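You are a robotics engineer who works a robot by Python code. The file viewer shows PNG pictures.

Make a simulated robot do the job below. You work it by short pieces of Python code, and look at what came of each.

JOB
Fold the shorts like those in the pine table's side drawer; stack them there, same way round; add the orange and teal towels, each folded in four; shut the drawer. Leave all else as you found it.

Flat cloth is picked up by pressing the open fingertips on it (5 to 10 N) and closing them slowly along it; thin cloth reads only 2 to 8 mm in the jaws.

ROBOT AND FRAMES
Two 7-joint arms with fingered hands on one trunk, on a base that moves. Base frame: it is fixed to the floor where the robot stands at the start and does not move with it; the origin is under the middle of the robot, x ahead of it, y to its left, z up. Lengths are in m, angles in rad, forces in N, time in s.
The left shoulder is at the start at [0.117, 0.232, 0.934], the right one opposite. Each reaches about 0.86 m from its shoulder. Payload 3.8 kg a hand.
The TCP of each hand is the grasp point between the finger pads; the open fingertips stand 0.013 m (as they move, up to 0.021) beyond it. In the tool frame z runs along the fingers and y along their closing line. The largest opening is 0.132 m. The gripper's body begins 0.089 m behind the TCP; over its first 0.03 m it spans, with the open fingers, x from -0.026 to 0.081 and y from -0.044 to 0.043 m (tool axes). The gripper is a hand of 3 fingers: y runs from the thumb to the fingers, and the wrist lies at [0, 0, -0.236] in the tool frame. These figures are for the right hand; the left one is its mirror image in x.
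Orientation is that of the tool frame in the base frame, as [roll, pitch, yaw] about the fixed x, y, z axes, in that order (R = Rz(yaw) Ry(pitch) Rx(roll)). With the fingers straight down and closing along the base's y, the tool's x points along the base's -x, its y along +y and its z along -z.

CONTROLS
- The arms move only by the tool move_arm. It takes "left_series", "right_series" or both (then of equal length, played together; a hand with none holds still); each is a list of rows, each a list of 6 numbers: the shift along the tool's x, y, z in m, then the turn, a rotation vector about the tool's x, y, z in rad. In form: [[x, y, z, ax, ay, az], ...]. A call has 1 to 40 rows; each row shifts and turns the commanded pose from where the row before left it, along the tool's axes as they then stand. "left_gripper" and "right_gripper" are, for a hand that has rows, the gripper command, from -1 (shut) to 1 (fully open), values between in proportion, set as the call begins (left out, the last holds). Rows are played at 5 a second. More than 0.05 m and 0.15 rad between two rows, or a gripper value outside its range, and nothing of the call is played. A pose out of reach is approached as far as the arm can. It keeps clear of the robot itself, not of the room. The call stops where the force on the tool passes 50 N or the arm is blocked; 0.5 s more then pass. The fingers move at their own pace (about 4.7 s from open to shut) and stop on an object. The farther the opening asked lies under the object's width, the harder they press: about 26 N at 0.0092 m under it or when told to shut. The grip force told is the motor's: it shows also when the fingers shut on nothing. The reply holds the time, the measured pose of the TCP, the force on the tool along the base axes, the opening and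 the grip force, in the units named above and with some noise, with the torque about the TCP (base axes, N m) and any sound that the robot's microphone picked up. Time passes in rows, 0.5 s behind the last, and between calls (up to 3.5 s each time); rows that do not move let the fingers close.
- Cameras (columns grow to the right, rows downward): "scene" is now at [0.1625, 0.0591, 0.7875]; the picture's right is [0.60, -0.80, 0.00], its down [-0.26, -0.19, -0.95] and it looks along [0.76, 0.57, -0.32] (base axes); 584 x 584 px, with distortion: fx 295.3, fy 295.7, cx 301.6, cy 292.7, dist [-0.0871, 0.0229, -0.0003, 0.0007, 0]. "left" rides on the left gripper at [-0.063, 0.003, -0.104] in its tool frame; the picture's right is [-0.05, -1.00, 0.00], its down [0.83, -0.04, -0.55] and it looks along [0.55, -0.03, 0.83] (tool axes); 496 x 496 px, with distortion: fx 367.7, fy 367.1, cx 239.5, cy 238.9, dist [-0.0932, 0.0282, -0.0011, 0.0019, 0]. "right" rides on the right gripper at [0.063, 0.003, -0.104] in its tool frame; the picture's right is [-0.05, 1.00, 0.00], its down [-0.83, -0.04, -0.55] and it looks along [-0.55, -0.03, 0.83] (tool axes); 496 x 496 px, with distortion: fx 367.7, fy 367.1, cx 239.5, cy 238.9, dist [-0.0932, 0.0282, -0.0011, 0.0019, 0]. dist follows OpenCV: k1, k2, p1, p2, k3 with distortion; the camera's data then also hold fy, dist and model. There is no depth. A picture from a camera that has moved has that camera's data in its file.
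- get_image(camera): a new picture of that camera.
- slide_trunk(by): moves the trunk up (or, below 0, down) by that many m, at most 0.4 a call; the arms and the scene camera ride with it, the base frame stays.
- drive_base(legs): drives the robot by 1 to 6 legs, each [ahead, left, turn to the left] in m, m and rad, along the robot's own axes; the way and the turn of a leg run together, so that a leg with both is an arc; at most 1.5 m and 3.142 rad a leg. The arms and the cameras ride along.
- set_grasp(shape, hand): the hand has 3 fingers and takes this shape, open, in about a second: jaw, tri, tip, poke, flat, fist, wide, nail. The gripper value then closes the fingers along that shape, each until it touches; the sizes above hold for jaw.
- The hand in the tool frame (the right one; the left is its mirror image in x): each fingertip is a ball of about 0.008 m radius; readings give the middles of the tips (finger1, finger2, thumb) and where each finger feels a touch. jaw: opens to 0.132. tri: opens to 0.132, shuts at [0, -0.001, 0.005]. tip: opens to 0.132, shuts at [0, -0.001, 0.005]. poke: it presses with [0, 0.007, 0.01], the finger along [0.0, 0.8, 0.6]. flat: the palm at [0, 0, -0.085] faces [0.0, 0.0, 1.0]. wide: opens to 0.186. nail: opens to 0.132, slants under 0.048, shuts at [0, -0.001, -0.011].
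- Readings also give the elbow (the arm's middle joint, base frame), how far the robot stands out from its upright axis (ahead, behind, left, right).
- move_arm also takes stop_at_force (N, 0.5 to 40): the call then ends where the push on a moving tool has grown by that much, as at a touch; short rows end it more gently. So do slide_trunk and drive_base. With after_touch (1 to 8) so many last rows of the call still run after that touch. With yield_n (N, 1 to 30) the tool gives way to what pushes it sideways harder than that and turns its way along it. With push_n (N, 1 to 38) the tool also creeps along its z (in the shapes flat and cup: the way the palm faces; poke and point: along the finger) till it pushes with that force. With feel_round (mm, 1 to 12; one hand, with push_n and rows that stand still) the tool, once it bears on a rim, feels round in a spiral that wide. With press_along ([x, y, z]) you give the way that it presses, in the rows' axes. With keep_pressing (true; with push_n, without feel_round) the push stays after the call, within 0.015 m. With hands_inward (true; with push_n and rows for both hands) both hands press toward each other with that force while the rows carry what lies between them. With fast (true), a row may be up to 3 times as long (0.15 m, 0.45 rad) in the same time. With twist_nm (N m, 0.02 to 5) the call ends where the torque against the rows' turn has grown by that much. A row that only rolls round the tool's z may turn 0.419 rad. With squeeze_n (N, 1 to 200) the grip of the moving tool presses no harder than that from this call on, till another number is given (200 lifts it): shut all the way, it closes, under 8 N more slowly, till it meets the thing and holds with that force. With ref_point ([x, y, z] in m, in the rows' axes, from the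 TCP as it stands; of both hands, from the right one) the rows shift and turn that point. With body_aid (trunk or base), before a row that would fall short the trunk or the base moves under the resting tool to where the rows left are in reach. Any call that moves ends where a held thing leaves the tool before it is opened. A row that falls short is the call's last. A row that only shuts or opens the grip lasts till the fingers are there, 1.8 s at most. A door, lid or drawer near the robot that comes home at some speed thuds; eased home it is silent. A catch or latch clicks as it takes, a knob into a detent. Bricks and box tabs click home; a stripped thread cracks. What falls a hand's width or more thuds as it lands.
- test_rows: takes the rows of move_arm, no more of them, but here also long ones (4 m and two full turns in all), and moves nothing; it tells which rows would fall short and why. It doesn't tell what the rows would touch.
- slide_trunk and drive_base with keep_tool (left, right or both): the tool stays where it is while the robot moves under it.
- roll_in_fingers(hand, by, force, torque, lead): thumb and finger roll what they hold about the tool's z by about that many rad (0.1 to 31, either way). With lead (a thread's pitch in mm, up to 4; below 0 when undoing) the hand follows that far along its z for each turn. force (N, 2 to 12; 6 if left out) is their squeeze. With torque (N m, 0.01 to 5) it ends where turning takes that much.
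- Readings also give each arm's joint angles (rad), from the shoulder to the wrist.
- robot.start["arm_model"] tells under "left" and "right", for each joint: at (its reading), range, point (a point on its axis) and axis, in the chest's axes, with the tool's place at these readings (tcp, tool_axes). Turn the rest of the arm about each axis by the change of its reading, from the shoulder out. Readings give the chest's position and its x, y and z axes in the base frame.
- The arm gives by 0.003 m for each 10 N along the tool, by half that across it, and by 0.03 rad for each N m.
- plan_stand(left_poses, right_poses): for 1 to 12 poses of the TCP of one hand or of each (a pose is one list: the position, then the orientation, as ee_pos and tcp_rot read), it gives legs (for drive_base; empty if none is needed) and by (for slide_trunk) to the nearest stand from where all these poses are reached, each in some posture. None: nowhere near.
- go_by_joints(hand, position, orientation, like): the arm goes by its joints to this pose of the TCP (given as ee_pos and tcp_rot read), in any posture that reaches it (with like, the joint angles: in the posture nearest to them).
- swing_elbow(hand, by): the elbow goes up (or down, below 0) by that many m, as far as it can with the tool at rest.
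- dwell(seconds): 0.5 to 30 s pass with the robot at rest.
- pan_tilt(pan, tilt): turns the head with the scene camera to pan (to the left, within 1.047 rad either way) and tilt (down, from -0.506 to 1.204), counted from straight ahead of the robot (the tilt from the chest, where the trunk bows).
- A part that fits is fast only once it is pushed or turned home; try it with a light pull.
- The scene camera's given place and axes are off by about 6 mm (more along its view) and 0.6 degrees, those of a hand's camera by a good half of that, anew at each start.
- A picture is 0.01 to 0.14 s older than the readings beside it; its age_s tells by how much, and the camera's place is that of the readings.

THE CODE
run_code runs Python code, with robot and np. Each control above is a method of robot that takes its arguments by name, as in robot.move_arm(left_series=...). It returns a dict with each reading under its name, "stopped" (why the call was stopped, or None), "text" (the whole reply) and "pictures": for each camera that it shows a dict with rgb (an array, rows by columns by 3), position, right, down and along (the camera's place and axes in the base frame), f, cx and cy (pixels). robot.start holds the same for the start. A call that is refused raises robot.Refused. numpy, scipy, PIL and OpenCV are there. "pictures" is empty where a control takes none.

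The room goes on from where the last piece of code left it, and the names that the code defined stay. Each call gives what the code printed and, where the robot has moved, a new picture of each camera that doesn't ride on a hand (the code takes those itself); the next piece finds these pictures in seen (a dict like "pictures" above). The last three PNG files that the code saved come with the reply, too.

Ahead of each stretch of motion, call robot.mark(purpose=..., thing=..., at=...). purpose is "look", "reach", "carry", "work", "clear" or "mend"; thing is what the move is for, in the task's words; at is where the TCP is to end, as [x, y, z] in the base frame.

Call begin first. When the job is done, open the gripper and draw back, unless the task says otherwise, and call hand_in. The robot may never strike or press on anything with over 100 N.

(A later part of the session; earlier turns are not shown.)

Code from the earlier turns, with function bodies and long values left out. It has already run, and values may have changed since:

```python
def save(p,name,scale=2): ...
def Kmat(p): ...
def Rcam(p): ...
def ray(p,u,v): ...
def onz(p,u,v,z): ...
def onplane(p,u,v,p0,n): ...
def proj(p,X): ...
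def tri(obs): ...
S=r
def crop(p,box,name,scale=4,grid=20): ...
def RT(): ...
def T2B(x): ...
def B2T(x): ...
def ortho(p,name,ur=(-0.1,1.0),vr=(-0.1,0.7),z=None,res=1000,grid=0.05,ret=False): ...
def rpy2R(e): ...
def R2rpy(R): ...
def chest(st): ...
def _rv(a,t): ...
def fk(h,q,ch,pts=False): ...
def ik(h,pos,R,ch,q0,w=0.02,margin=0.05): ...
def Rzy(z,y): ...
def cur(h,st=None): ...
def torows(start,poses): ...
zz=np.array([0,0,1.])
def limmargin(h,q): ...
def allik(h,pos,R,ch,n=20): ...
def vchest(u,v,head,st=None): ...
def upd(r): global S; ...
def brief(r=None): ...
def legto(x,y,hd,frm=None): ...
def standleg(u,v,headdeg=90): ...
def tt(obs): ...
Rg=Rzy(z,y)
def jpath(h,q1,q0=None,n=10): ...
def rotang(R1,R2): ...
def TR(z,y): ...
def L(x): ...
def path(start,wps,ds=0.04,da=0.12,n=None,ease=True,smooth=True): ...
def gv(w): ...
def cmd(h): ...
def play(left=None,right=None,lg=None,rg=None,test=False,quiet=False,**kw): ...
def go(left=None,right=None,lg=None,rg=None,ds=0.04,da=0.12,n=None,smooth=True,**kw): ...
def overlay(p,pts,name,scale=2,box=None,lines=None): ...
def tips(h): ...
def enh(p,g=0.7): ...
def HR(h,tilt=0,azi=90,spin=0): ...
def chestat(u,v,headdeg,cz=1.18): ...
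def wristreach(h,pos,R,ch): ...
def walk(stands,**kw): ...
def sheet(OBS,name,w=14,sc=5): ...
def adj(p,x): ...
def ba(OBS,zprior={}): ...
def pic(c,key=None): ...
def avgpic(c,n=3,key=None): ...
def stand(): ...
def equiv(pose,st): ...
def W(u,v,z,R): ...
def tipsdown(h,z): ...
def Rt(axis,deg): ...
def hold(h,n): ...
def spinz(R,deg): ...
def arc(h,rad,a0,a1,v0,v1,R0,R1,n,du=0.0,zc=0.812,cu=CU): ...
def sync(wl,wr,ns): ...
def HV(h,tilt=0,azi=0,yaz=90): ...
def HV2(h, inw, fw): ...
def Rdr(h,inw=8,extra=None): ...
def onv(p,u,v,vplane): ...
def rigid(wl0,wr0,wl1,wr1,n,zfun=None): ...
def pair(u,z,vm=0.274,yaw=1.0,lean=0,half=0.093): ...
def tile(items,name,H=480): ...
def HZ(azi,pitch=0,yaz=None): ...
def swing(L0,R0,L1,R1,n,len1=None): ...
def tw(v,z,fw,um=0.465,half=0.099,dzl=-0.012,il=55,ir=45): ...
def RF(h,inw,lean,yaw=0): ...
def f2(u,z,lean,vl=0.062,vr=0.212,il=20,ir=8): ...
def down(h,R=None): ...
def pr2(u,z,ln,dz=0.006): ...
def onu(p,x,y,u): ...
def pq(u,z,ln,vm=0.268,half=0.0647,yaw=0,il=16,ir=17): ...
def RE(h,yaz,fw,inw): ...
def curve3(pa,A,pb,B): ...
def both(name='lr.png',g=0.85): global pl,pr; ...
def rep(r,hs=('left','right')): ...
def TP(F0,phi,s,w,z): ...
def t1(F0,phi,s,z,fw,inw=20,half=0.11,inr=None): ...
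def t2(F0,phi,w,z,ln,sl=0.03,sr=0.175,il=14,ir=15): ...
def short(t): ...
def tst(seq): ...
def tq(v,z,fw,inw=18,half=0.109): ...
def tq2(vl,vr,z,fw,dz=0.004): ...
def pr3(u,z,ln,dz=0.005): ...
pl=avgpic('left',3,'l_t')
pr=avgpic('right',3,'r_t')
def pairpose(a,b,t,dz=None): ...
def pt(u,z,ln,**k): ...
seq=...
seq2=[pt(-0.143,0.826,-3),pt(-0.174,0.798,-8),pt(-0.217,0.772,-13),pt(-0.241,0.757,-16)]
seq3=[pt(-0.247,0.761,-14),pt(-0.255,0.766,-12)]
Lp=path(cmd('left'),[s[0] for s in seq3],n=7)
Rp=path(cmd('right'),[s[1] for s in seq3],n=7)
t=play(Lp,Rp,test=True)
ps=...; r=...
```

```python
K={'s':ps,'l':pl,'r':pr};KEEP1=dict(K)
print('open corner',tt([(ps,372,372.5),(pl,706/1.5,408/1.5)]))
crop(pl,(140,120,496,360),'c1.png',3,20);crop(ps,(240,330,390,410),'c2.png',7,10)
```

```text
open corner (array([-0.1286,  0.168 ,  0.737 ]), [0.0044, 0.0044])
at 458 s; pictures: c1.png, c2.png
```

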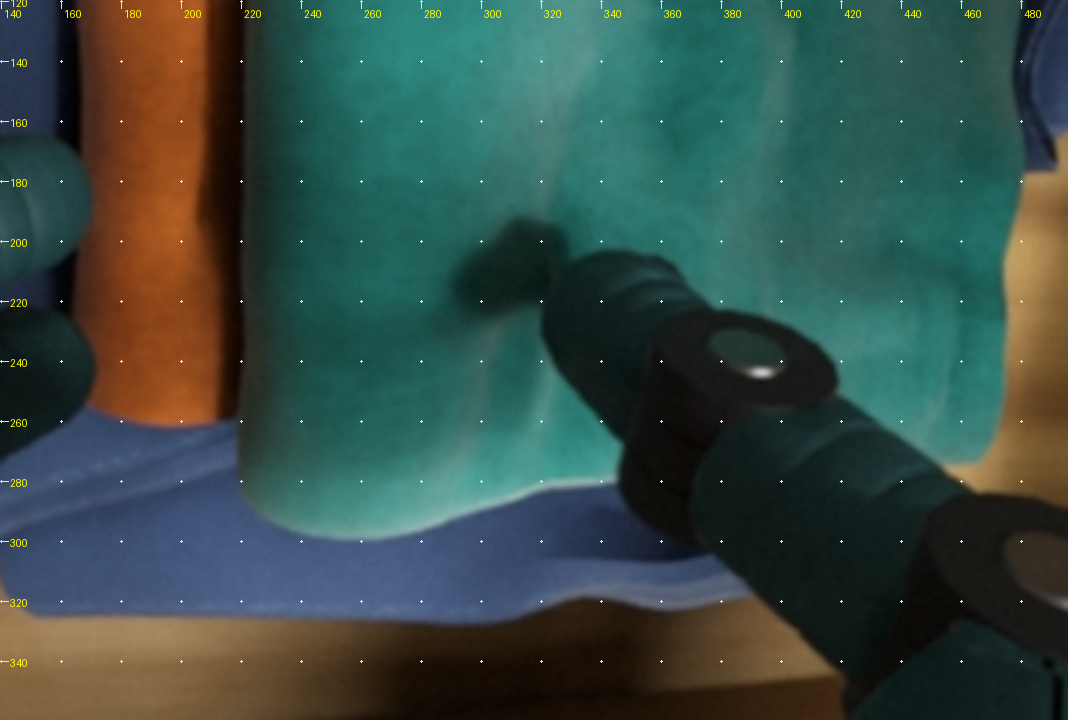

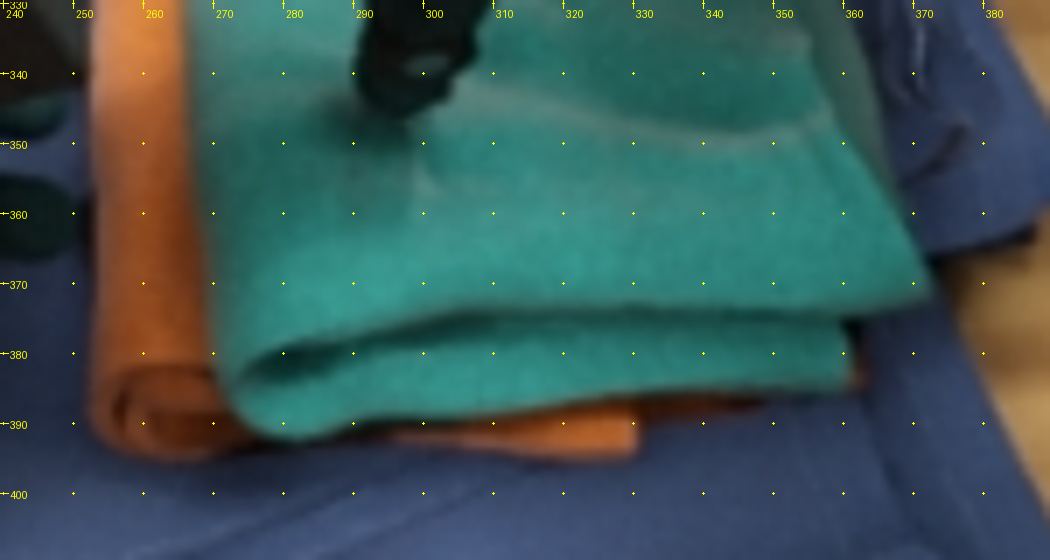

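```python
curve3(ps,[(276,380),(283,378),(292,376),(300,374)],pl,[(222,288),(235,296),(255,300),(280,297),(300,290),(320,283),(345,281)])
print('left now axes (T):',np.round(RT().T@cur('left')[1],2))
print('right now axes (T):',np.round(RT().T@cur('right')[1],2))
print('Rg',np.round(RT().T@Rg,2))
print({k:S[k] for k in S if 'elbow' in k or 'chest' in k or 'joint' in k})
```

```text
(276, 380) [-0.2525  0.1671  0.7433] 0.0 [233. 295.]
(283, 378) [-0.244   0.1661  0.7471] 0.0001 [255. 300.]
(292, 376) [-0.2331  0.1671  0.7475] 0.0001 [280. 297.]
(300, 374) [-0.2231  0.1694  0.7462] 0.0001 [302. 289.]
left now axes (T): [[ 0.06 -0.98  0.2 ]
 [-0.96 -0.    0.28]
 [-0.27 -0.21 -0.94]]
right now axes (T): [[-0.06 -0.98  0.2 ]
 [-0.96 -0.   -0.29]
 [ 0.28 -0.21 -0.94]]
Rg [[-0.15  0.67  0.73]
 [ 0.98 -0.    0.21]
 [ 0.14  0.74 -0.65]]
{'left_joint angles': [1.616, 0.065, -1.789, 1.33, 1.342, -0.747, 2.719], 'left_elbow': [0.1569, -0.1201, 1.1351], 'right_joint angles': [1.108, 0.709, -1.037, 0.97, 1.41, -1.67, -0.494], 'right_elbow': [0.4749, 0.2821, 1.066], 'chest position': [0.5171, -0.2006, 1.1823], 'chest axes': [[-0.8208, 0.5563, -0.1294], [-0.561, -0.8278, -0.0001], [-0.1072, 0.0726, 0.9916]], "left joints allow a turn about the tool's z of": [5.76, -0.873], "right joints allow a turn about the tool's z of": [3.491, -2.443]}
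at 458 s; pictures: none, as the robot has not moved
```

```python
up=pt(-0.258,0.83,-10)
rest_r=W(-0.02,0.22,0.96,RF('right',8,0,-10))
for vP in(0.2,0.24,0.28):
  for az0,az1,pit in((5,25,45),(10,30,40),(0,20,50),(15,15,45)):
    Ra=HZ(az0,pit,az0+90);Rb=HZ(az1,pit,az1+90)
    L=[up[0],W(-0.42,vP,0.86,pairpose(up[0],(up[0][0],Ra),0.6)[1]),W(-0.475,vP,0.75,Ra),W(-0.3,vP,0.74,pairpose((zz,Ra),(zz,Rb),0.33)[1]),W(-0.15,vP,0.74,pairpose((zz,Ra),(zz,Rb),0.66)[1]),W(-0.005,vP,0.74,Rb)]
    Rr=[up[1],rest_r,rest_r,rest_r,rest_r,rest_r]
    print(vP,az0,az1,pit,round(wristreach('left',*L[-1],chest(S)),3),tst(list(zip(L,Rr))))
```

```text
0.2 5 25 45 0.6 left hand would fall short: row 3, 6 (row 3: the arm is stretched
0.2 10 30 40 0.591 left hand would fall short: row 3 (row 3: the arm is stretched
0.2 0 20 50 0.612 left hand would fall short: row 3, 6 (row 3: the arm is stretched
0.2 15 15 45 0.618 left hand would fall short: row 6 (row 6: the arm would meet the robot's body
0.24 5 25 45 0.632 left hand would fall short: row 3, 4, 6 (row 3: the arm is stretched
0.24 10 30 40 0.621 left hand would fall short: row 3, 4, 6 (row 3: the arm is stretched
0.24 0 20 50 0.644 left hand would fall short: row 3, 4, 6 (row 3: the arm is stretched
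0.24 15 15 45 0.65 left hand would fall short: row 3, 6 (row 3: the arm is stretched
0.28 5 25 45 0.664 left hand would fall short: row 3, 4, 5, 6 (row 3: the arm is stretched
0.28 10 30 40 0.653 left hand would fall short: row 3, 4, 5, 6 (row 3: the arm is stretched
0.28 0 20 50 0.676 left hand would fall short: row 3, 4, 5, 6 (row 3: the arm is stretched
0.28 15 15 45 0.682 left hand would fall short: row 3, 4, 5, 6 (row 3: the arm is stretched
at 458 s; pictures: scene
```

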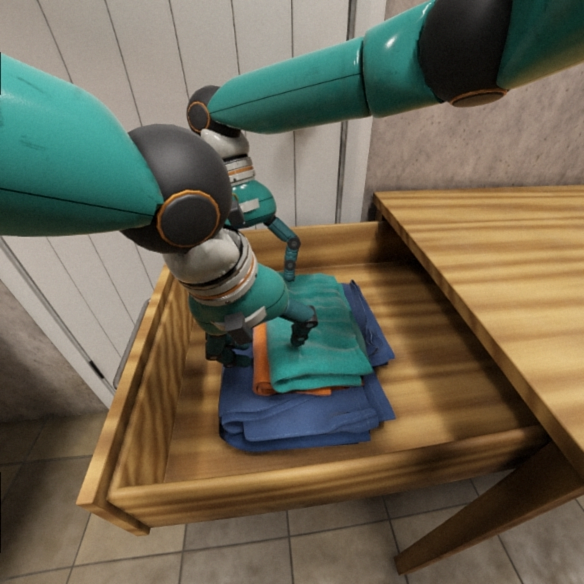

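```python
ST4=(-0.2035,-0.218,88)
Rpush=HZ(12,45,102)
L0,R0=cmd('left'),cmd('right')
Lmid=W(-0.36,0.22,0.875,HZ(35,66,125))
Rrest=W(-0.15,0.27,0.95,RF('right',8,0,0))
Lp=path(L0,[(L0[0]+zz*0.05,L0[1]),Lmid],n=13);Rp=path(R0,[(R0[0]+zz*0.06,R0[1]),Rrest],n=13)
for a,b in zip(Lp,Rp): print(B2T(a[0]),B2T(b[0]),'wr',np.round(np.linalg.norm((a[0]-a[1][:,2]*0.16)-(b[0]-b[1][:,2]*0.16)),3))
t=play(Lp,Rp,test=True)
seqL=[Lmid,equiv(Lmid,ST4)]+[equiv(W(u,0.27,z,Rpush),ST4) for u,z in((-0.47,0.83),(-0.46,0.742),(-0.3,0.74),(-0.15,0.74),(-0.005,0.74))]
print(tst([(a,Rrest) for a in seqL]))
print([round(wristreach('left',*a,chest(S)),3) for a in seqL])
print([x for x in r['text'].split('\n') if 'stands out' in x or 'ahead' in x])
```

```text
[-0.255   0.2022  0.7816] [-0.255   0.3358  0.7787] wr 0.225
[-0.257   0.2025  0.8078] [-0.255   0.3358  0.7981] wr 0.224
[-0.2641  0.2037  0.8211] [-0.2525  0.3342  0.8163] wr 0.222
[-0.2742  0.2055  0.8268] [-0.2471  0.3309  0.8331] wr 0.218
[-0.2843  0.2072  0.8325] [-0.2383  0.3253  0.8481] wr 0.214
[-0.2944  0.2089  0.8381] [-0.2266  0.318   0.8618] wr 0.213
[-0.3045  0.2106  0.8438] [-0.2148  0.3106  0.8753] wr 0.217
[-0.3146  0.2123  0.8495] [-0.203   0.3032  0.8889] wr 0.224
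[-0.3247  0.214   0.8551] [-0.1912  0.2958  0.9025] wr 0.236
[-0.3348  0.2157  0.8608] [-0.1795  0.2885  0.9161] wr 0.25
[-0.3449  0.2174  0.8665] [-0.1677  0.2811  0.9296] wr 0.268
[-0.355   0.2191  0.8722] [-0.1559  0.2737  0.9432] wr 0.288
[-0.36   0.22   0.875] [-0.15  0.27  0.95] wr 0.298
TEST: every row is in reach
OK
[np.float64(0.507), np.float64(0.364), np.float64(0.506), np.float64(0.544), np.float64(0.512), np.float64(0.525), np.float64(0.575)]
['stands out: [0.62, 0.28, 0.32, 0.45]']
at 458 s; pictures: scene
```

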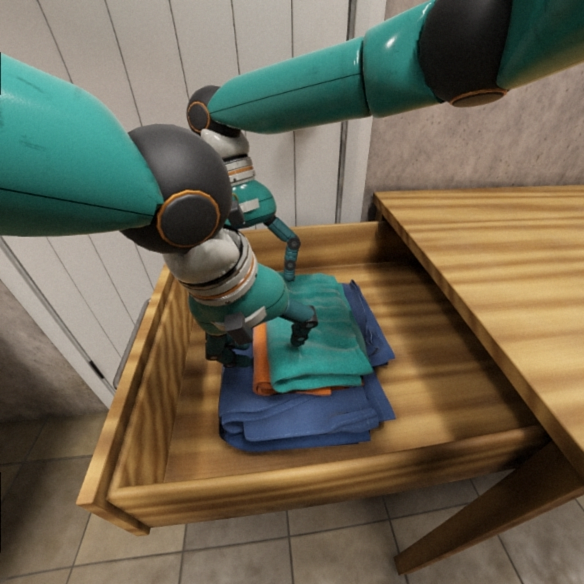

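```python
robot.mark(purpose='clear',thing='teal towel',at=[float(x) for x in Lmid[0]])
r=play(Lp,Rp,None,1.0);rep(r)
ps=avgpic('scene',3,'s_t');crop(ps,(180,220,440,470),'c.png',4,20);both('h.png')
```

```text
t 460.6 stopped: None
  left T [-0.36    0.2203  0.8755] F [ 0.5864 -0.4315  0.    ] w 0.0528 gf 0.0 q [1.653, 0.419, -1.59, 1.421, 1.737, -0.85, 1.257]
  right T [-0.1501  0.2694  0.9493] F [-0.0937  0.0349  0.6   ] w 0.1306 gf 0.2 q [0.915, 1.422, -0.721, 2.004, 1.686, -1.62, -0.164]
  base T [-0.2035 -0.2184] head 125.4 chest z 1.1824
   left joints allow a turn about the tool's z of [4.189, -2.269]
   right joints allow a turn about the tool's z of [3.142, -2.793]
   stops so far 1
left None [-0.36    0.2203  0.8755] F [ 0.6 -0.4  0. ] w 0.0528 touch None tips [[-0.0121, 0.0344, 0.005], [0.0123, 0.0351, 0.0049], [0.0006, -0.0352, 0.0048]]
right None [-0.1501  0.2694  0.9493] F [-0.1  0.   0.6] w 0.1306 touch None tips [[0.0122, 0.0752, 0.0046], [-0.0119, 0.0745, 0.0048], [-0.0009, -0.0749, 0.0039]]
at 461 s; pictures: scene, c.png, h.png
```

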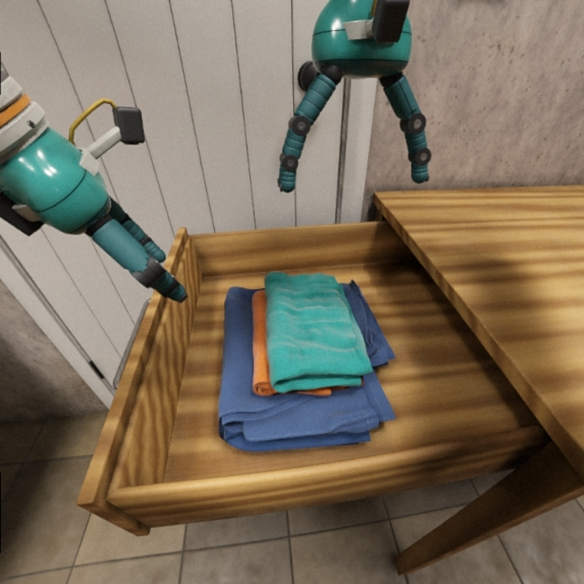

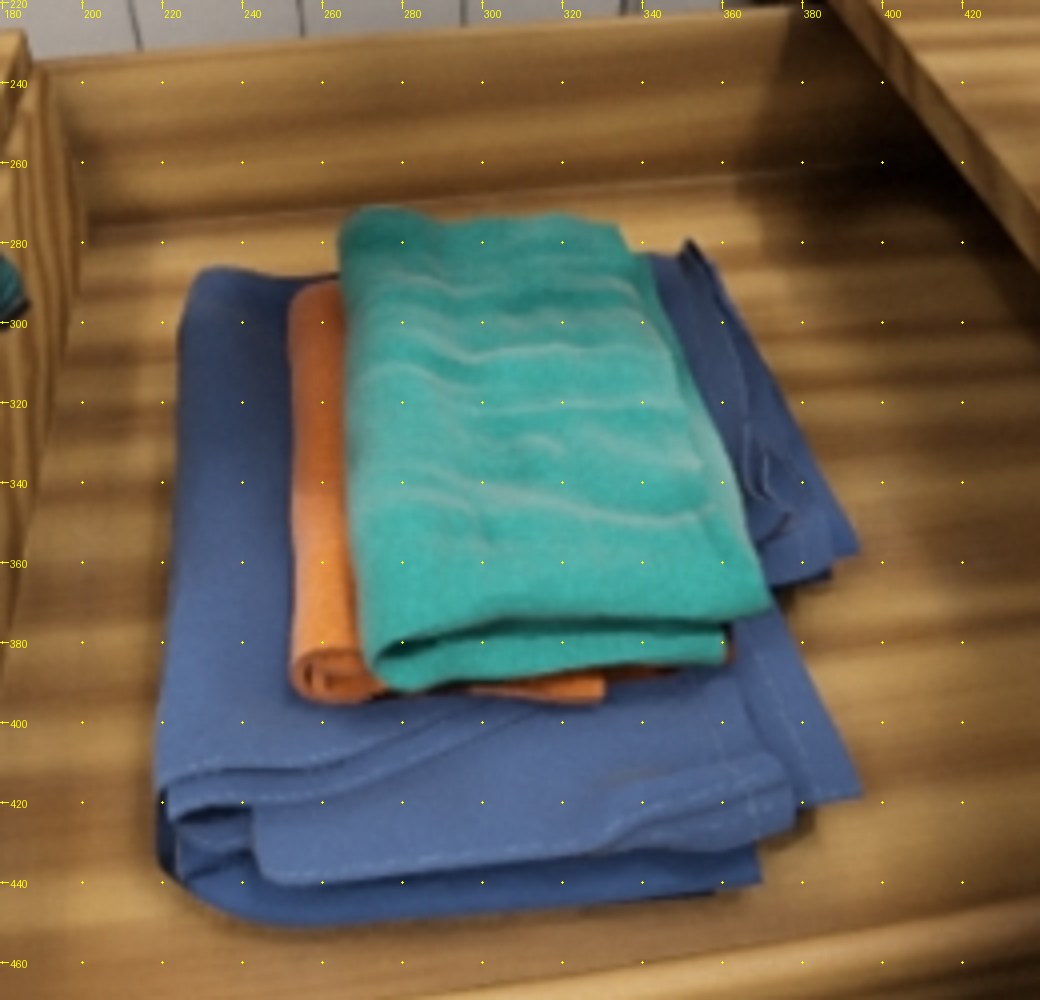

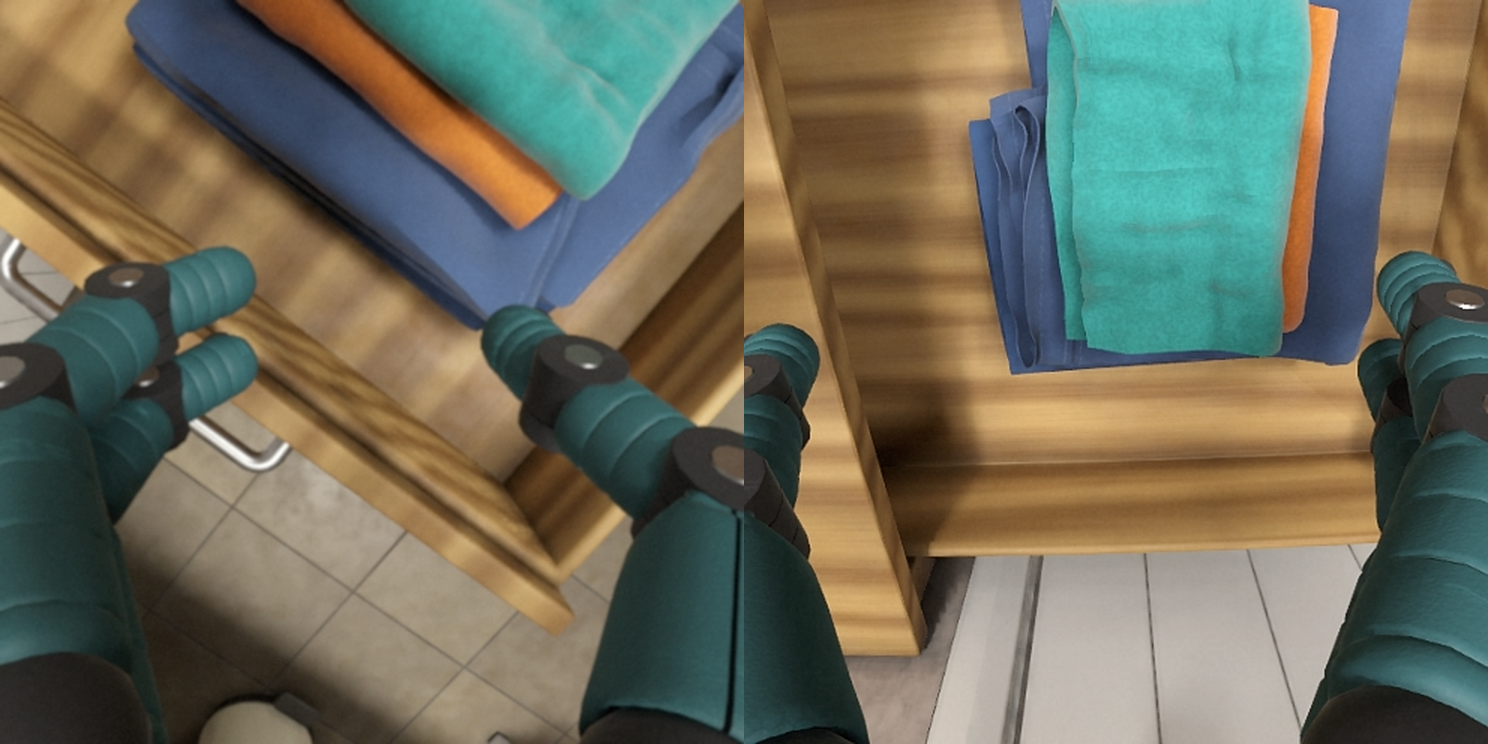

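```python
KEEP2={'s':ps,'l':pl,'r':pr}
print('far open corner',tt([(ps,334,276),(pr,(1086-744)/1.5,347/1.5)]))
curve3(ps,[(268,272),(276,271),(284,272),(300,274),(318,273)],pr,[((x-744)/1.5,y/1.5) for x,y in[(1086,347),(1130,352),(1180,352),(1220,353),(1260,357),(1282,345)]])
print('panel near top outer corner',tt([(ps,77,503),(pl,556/1.5,634/1.5)]),tt([(ps,92,504),(pl,574/1.5,617/1.5)]))
print('floor thing',B2T(onz(pl,255/1.5,725/1.5,0.0)),B2T(onz(pl,255/1.5,725/1.5,0.2)))
print('table edge',B2T(onz(pr,(920-744)/1.5,655/1.5,0.797)),B2T(onz(ps,374,192,0.797)),B2T(onz(ps,583,485,0.797)))
crop(pl,(0,330,496,496),'c.png',3,20)
```

```text
far open corner (array([-0.1372,  0.363 ,  0.741 ]), [0.0005, 0.0005])
(268, 272) [-0.2498  0.3589  0.7647] 0.0 [354. 233.]
(276, 271) [-0.2364  0.3645  0.7612] 0.0 [337. 237.]
(284, 272) [-0.2231  0.3639  0.7581] 0.0001 [322. 236.]
(300, 274) [-0.196   0.3653  0.7499] 0.0001 [291. 235.]
(318, 273) [-0.1651  0.3639  0.7497] 0.0 [257. 235.]
panel near top outer corner (array([-0.4261,  0.0505,  0.7694]), [0.002, 0.002]) (array([-0.4141,  0.0488,  0.768 ]), [0.0016, 0.0016])
floor thing [-1.2459 -0.1962  0.    ] [-1.0657 -0.1099  0.2   ]
table edge [-0.0004  0.5849  0.797 ] [0.0049 0.5878 0.797 ] [-0.0226 -0.0027  0.797 ]
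at 461 s; pictures: c.png
```

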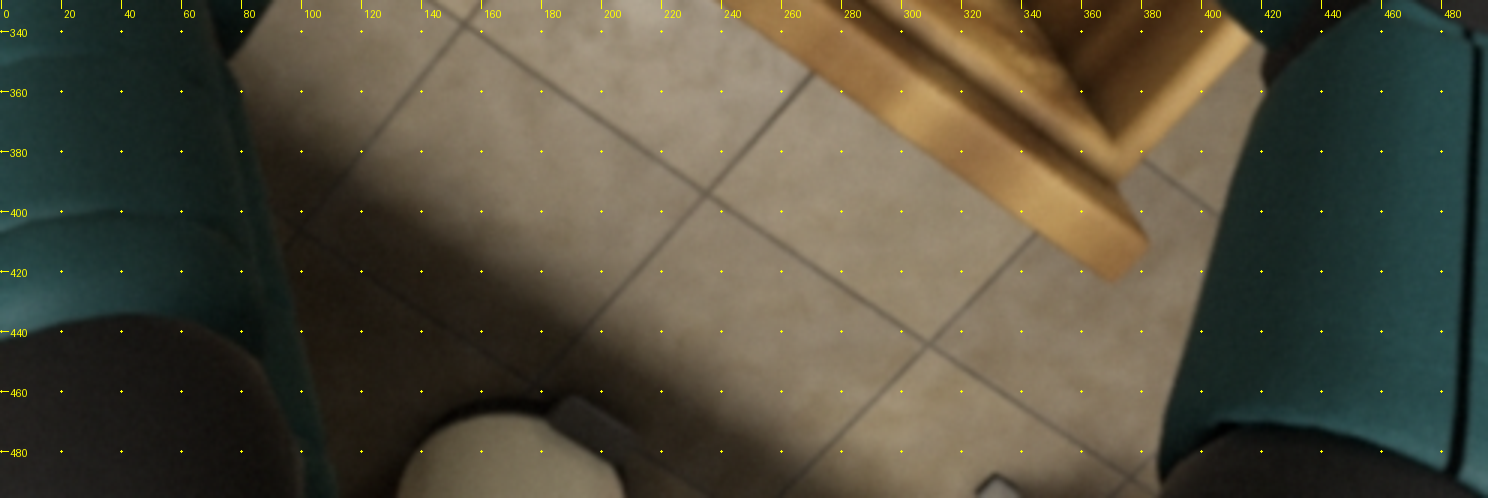

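```python
r1=KEEP1['r']
B=[((x-744)/1.5,y/1.5) for x,y in[(1138,425),(1125,443),(1100,452),(1070,453),(1040,449),(1000,435),(960,428),(930,427)]]
curve3(ps,[(266,274),(270,271),(276,270.5),(284,272),(292,275)],r1,B)
crop(ps,(240,255,360,315),'c.png',8,10);crop(r1,(100,220,330,330),'c1.png',4,20);crop(pr,(200,180,400,260),'c2.png',5,20)
```

```text
(266, 274) [-0.2536  0.368   0.7544] 0.0001 [238. 301.]
(270, 271) [-0.2464  0.3648  0.7621] 0.0 [214. 302.]
(276, 270.5) [-0.2364  0.362   0.7641] 0.0 [186. 295.]
(284, 272) [-0.2234  0.3619  0.7596] 0.0001 [160. 288.]
(292, 275) [-0.2097  0.3663  0.7486] 0.0 [142. 285.]
at 461 s; pictures: c.png, c1.png, c2.png
```

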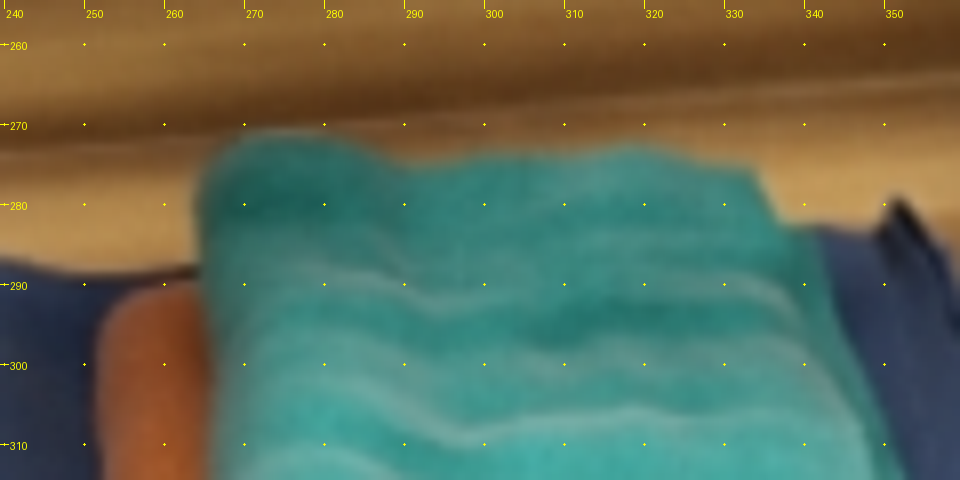

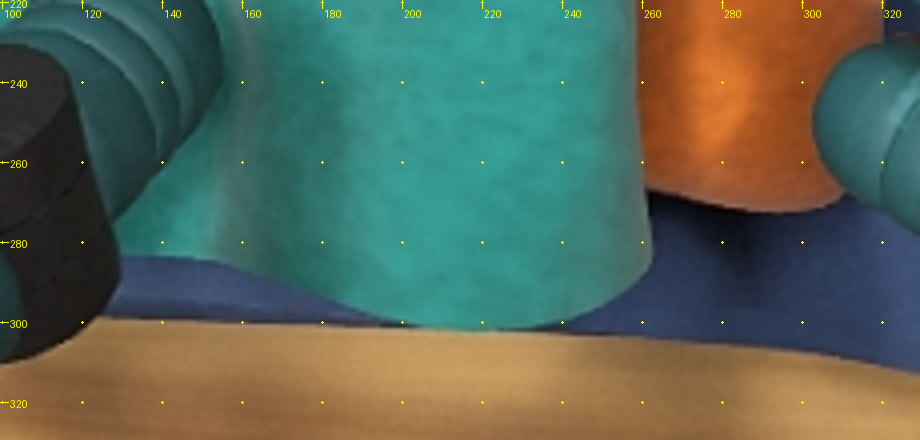

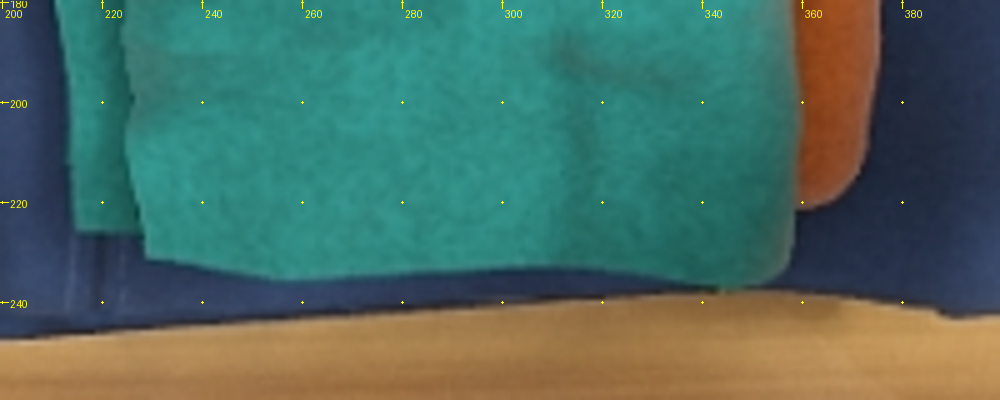

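```python
Lpre=W(-0.452,0.27,0.742,Rpush)
robot.mark(purpose='reach',thing='drawer',at=[float(x) for x in Lpre[0]])
u0,v0,h0=stand()
r=walk([(u0,v0,88)],keep_tool='left');rep(r)
if not r['stopped']:
    r=upd(robot.pan_tilt(pan=-0.05,tilt=0.7));brief(r)
both('h.png')
```

```text
t 466.4 stopped: None
  left T [-0.3609  0.22    0.8755] F [ 0.024  -0.2223 -0.1   ] w 0.0528 gf 0.1 q [1.566, 1.262, -1.765, 2.094, 1.319, -0.668, 1.901]
  right T [0.1333 0.1377 0.9503] F [-0.2812  0.1046  1.    ] w 0.1306 gf 0.1 q [0.916, 1.424, -0.719, 2.004, 1.689, -1.621, -0.162]
  base T [-0.204  -0.2184] head 88.2 chest z 1.1823
   stops so far 1
left None [-0.3609  0.22    0.8755] F [ 0.  -0.2 -0.1] w 0.0528 touch None tips [[-0.0121, 0.0344, 0.005], [0.0123, 0.0351, 0.0049], [0.0006, -0.0352, 0.0048]]
right None [0.1333 0.1377 0.9503] F [-0.3  0.1  1. ] w 0.1306 touch None tips [[0.0122, 0.0752, 0.0046], [-0.0119, 0.0745, 0.0048], [-0.0009, -0.0749, 0.0039]]
t 467.9 stopped: None
  left T [-0.3608  0.2201  0.8756] F [ 0.1177 -0.2572 -0.2   ] w 0.0528 gf 0.1 q [1.566, 1.262, -1.765, 2.093, 1.319, -0.668, 1.901]
  right T [0.1333 0.1377 0.9503] F [-0.1875  0.0697  0.9   ] w 0.1306 gf 0.0 q [0.916, 1.424, -0.719, 2.004, 1.689, -1.621, -0.162]
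  base T [-0.204  -0.2184] head 88.2 chest z 1.1823
   stops so far 1
at 468 s; pictures: scene, h.png
```

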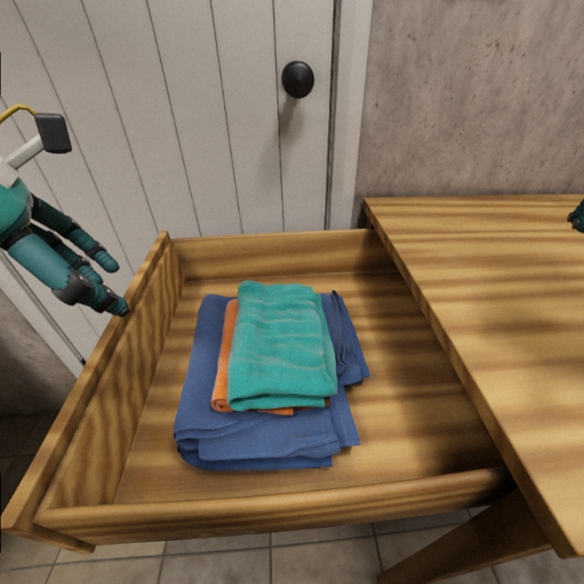

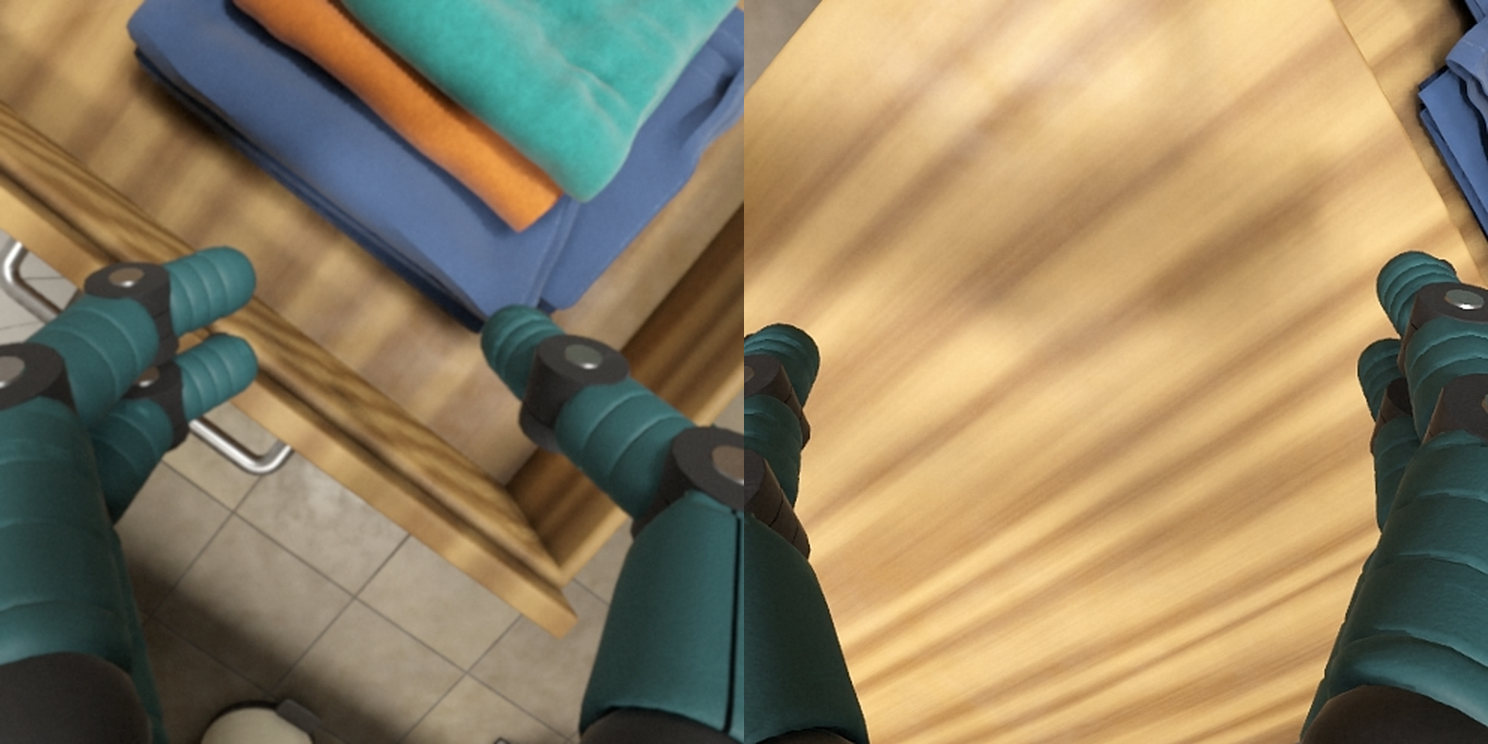

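```python
Rpush=HZ(8,41,98)
Lpre=W(-0.462,0.275,0.737,Rpush)
L0=cmd('left')
Lp=path(L0,[W(-0.46,0.26,0.83,pairpose(L0,Lpre,0.75)[1]),W(-0.475,0.275,0.765,Rpush),Lpre],n=12)
for a in Lp: print(B2T(a[0]))
t=play(Lp+[W(u,0.275,0.737,Rpush) for u in(-0.35,-0.25,-0.15,-0.05,0.0)],None,test=True)
if 'every row' in t['text']:
    robot.mark(purpose='reach',thing='drawer',at=[float(x) for x in Lpre[0]])
    r=play(Lp,None,-1.0);rep(r,('left',))
    pl=avgpic('left',3,'l_t');save(enh(pl,0.85),'h.png',2)
```

```text
[-0.3681  0.223   0.8722]
[-0.3828  0.2289  0.8655]
[-0.3974  0.2348  0.8588]
[-0.4121  0.2407  0.852 ]
[-0.4267  0.2466  0.8453]
[-0.4414  0.2525  0.8386]
[-0.4538  0.2582  0.8282]
[-0.4626  0.2637  0.8119]
[-0.4689  0.2689  0.7914]
[-0.4703  0.2728  0.7694]
[-0.4669  0.275   0.7476]
[-0.462  0.275  0.737]
TEST: every row is in reach
t 470.8 stopped: None
  left T [-0.4623  0.2747  0.7368] F [ 0.3772 -0.9938 -0.3   ] w 0.0 gf 3.3 q [0.836, 1.028, -1.197, 1.082, 2.498, -0.929, -0.257]
  right T [0.1333 0.1377 0.9505] F [-0.0937  0.0349  1.    ] w 0.1306 gf 0.1 q [0.916, 1.424, -0.719, 2.004, 1.689, -1.621, -0.162]
  base T [-0.204  -0.2184] head 88.2 chest z 1.1823
   left joints allow a turn about the tool's z of [2.967, -3.316]
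   stops so far 1
left None [-0.4623  0.2747  0.7368] F [ 0.4 -1.  -0.3] w 0.0 touch None tips [[-0.0114, 0.0025, 0.0048], [0.0123, 0.0025, 0.0049], [-0.0001, -0.0049, 0.0032]]
at 471 s; pictures: scene, h.png
```

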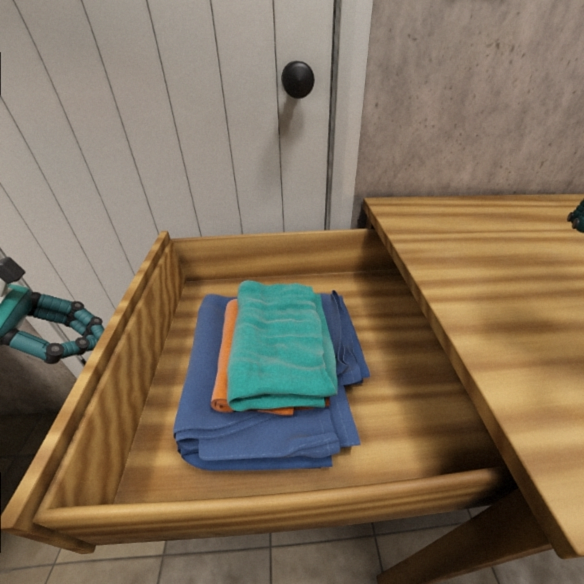

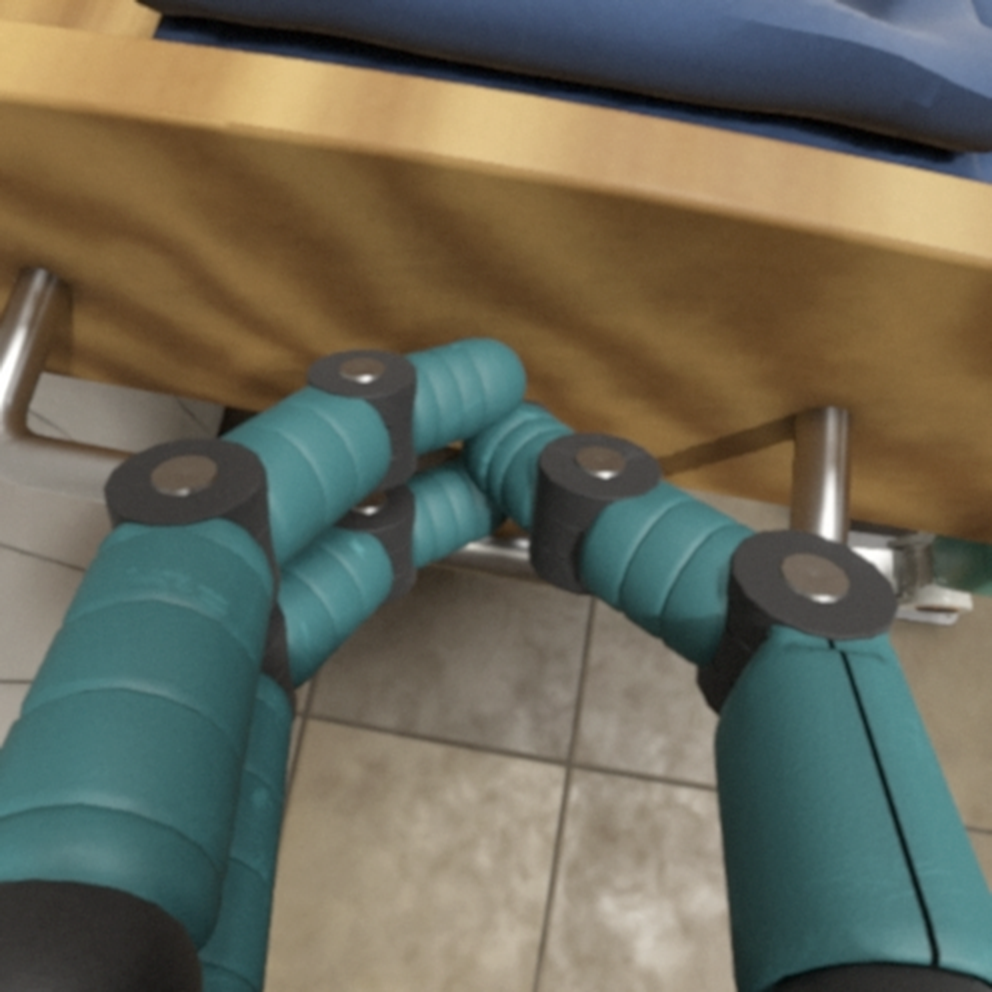

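```python
us=np.r_[-0.455,-0.448,-0.441,-0.432,np.linspace(-0.42,-0.247,12),-0.238,-0.233]
Lp=[W(u,0.275,0.737,Rpush) for u in us]
robot.mark(purpose='work',thing='drawer',at=[float(x) for x in T2B([-0.02,0.275,0.737])])
r=play(Lp,None);rep(r,('left',));print([x for x in r['text'].split('\n') if 'sound' in x.lower() or 'heard' in x.lower()])
ps=avgpic('scene',3,'s_t');crop(ps,(250,200,540,500),'c.png',4,20)
pl=avgpic('left',3,'l_t');save(enh(pl,0.85),'h.png',2)
```

```text
t 474.9 stopped: None
  left T [-0.2397  0.2761  0.7357] F [-10.015   -1.3967   1.4   ] w 0.0 gf 3.8 q [1.054, 0.764, -1.44, 1.311, 2.274, -0.482, 0.223]
  right T [0.1324 0.1375 0.9505] F [-0.0829  0.3509  0.8   ] w 0.1306 gf 0.1 q [0.916, 1.422, -0.719, 2.004, 1.689, -1.621, -0.162]
  base T [-0.204  -0.2184] head 88.2 chest z 1.1821
   left_touch [[-0.0136, -0.0003, 0.0102], None, None]
   left joints allow a turn about the tool's z of [3.316, -3.142]
   stops so far 1
left None [-0.2397  0.2761  0.7357] F [-10.   -1.4   1.4] w 0.0 touch [[-0.0136, -0.0003, 0.0102], None, None] tips [[-0.0119, 0.0031, 0.0031], [0.0123, 0.0025, 0.0049], [0.0002, -0.0051, 0.0027]]
[]
at 475 s; pictures: scene, c.png, h.png
```

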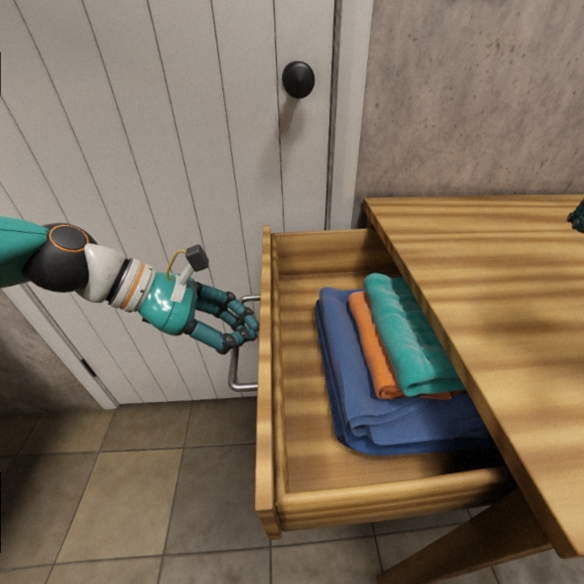

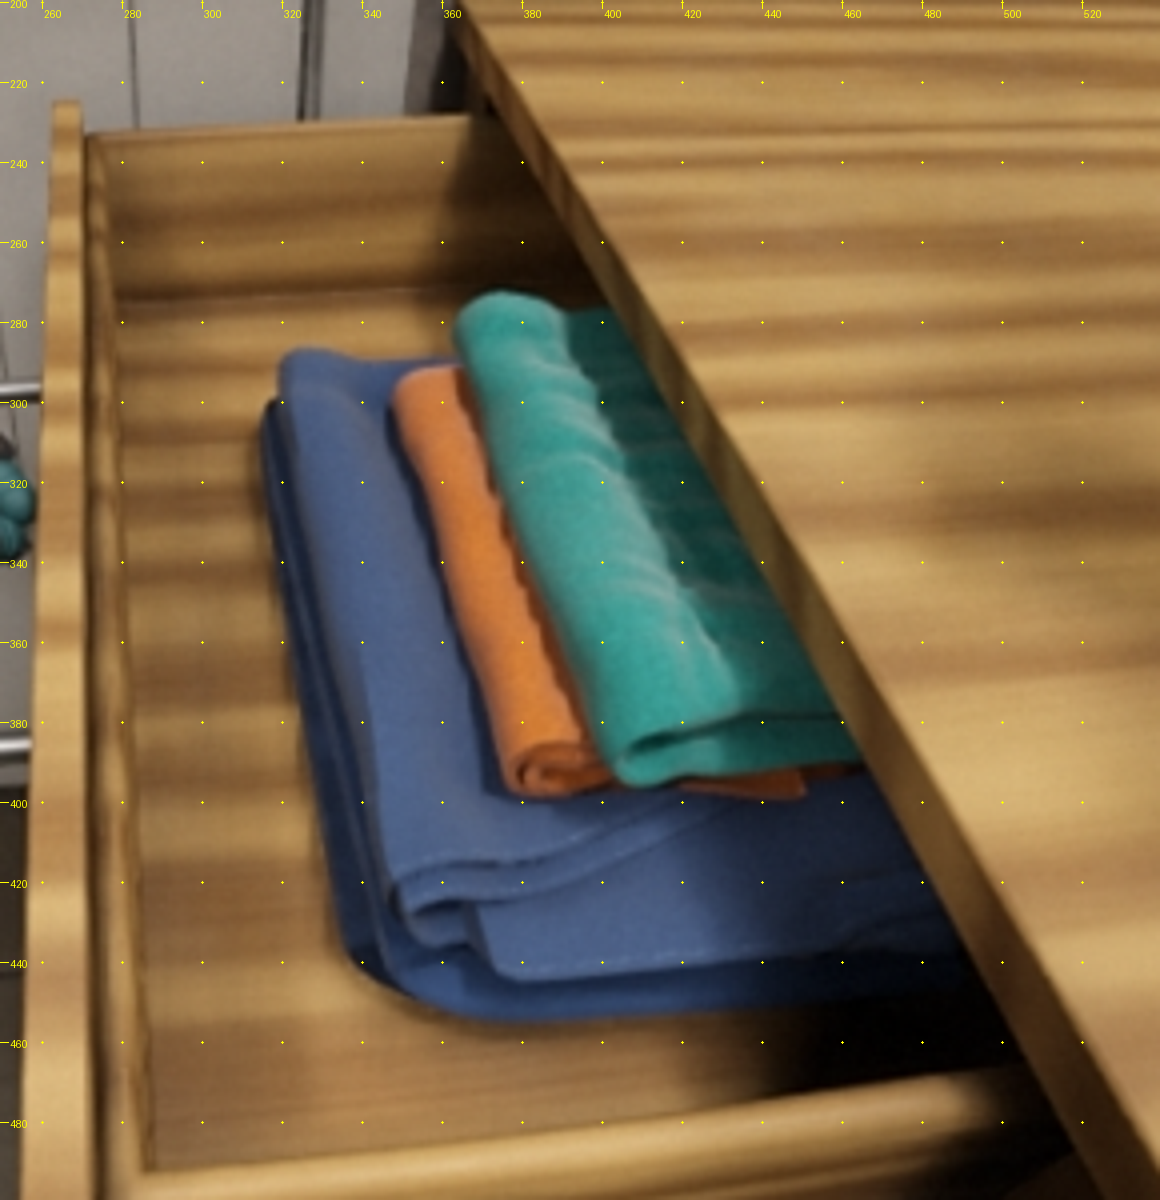

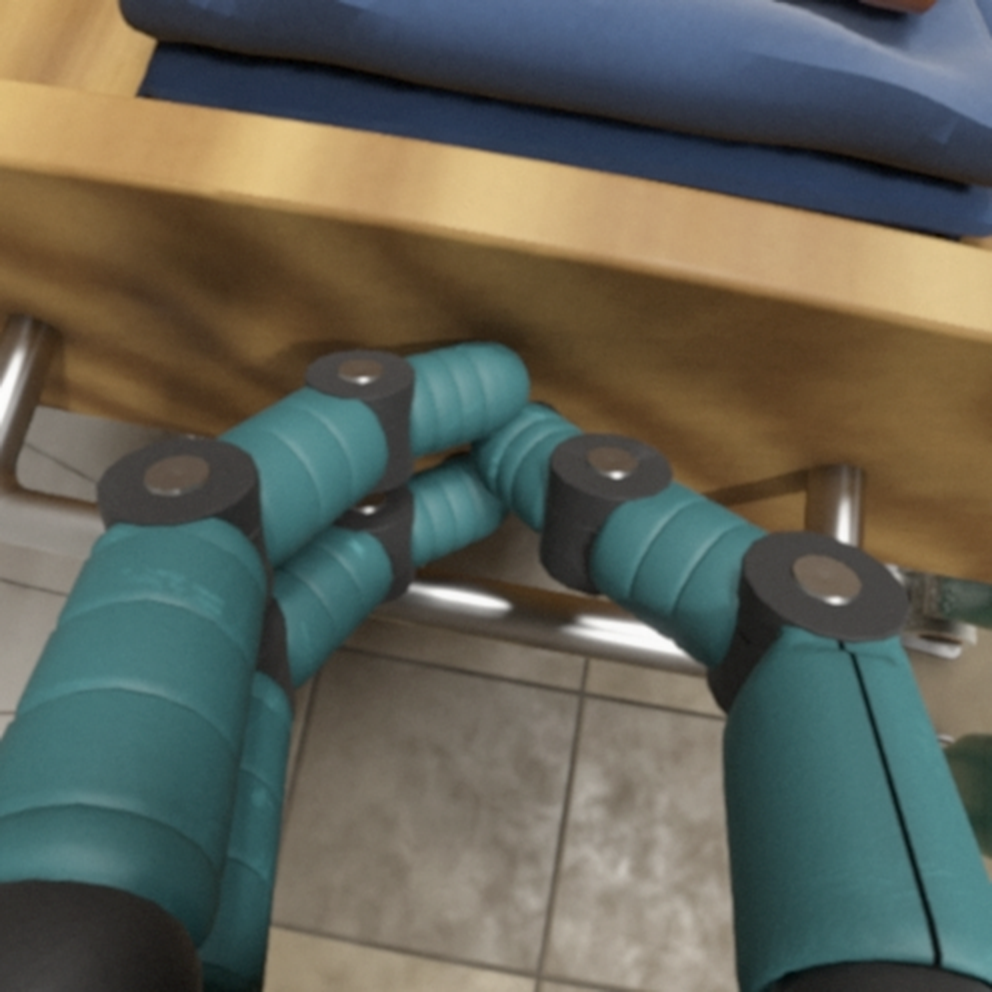

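```python
crop(ps,(350,250,450,330),'c.png',10,10)
for uE in(0.0,0.005):
    print(uE,'upper',onu(ps,410,272,uE),'lower',onu(ps,403.5,277,uE))
print('bulge',onv(ps,376,272,0.363),onv(ps,382,273,0.363))
print('panel top',B2T(onz(ps,263,225,0.768)),B2T(onz(ps,269.5,225,0.768)))
```

```text
0.0 upper [0.     0.3113 0.7988] lower [0.     0.326  0.7787]
0.005 upper [0.005  0.3201 0.7921] lower [0.005  0.3351 0.7714]
bulge [-0.0303  0.363   0.7633] [-0.0196  0.363   0.7605]
panel top [-0.2169  0.5393  0.768 ] [-0.2036  0.5378  0.768 ]
at 475 s; pictures: c.png
```

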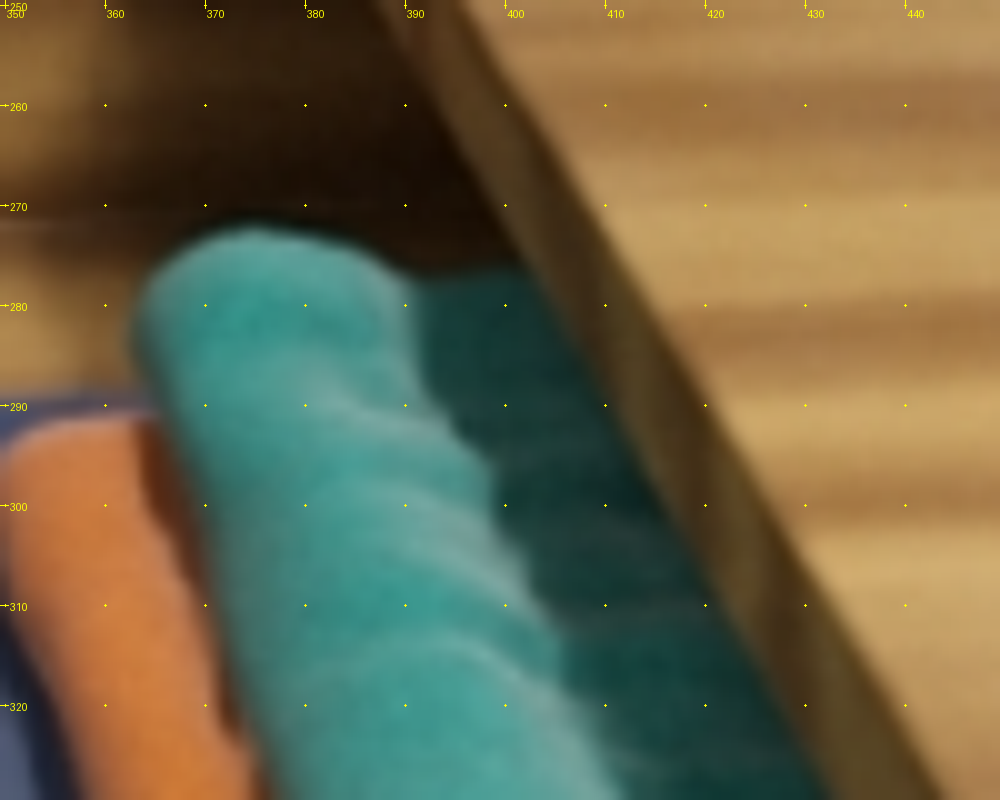

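```python
us=[-0.226,-0.214,-0.201,-0.189,-0.182]
r=play([W(u,0.275,0.737,Rpush) for u in us],None);rep(r,('left',))
ps=avgpic('scene',4,'s_t');crop(enh(ps,0.7),(280,200,540,500),'c.png',4,20)
```

```text
t 476.3 stopped: None
  left T [-0.1888  0.2759  0.7358] F [-9.9801 -1.3029  1.5   ] w 0.0 gf 3.3 q [1.11, 0.661, -1.492, 1.279, 2.224, -0.422, 0.333]
  right T [0.1325 0.1375 0.9507] F [-0.2115  0.292   0.8   ] w 0.1306 gf 0.1 q [0.916, 1.422, -0.719, 2.004, 1.689, -1.623, -0.162]
  base T [-0.204  -0.2184] head 88.2 chest z 1.1821
   left_touch [[-0.0133, 0.0004, 0.0104], None, None]
   left joints allow a turn about the tool's z of [3.491, -2.967]
   stops so far 1
left None [-0.1888  0.2759  0.7358] F [-10.   -1.3   1.5] w 0.0 touch [[-0.0133, 0.0004, 0.0104], None, None] tips [[-0.0125, 0.0012, 0.0032], [0.0123, 0.0025, 0.0049], [-0.0009, -0.0062, 0.002]]
at 476 s; pictures: scene, c.png
```

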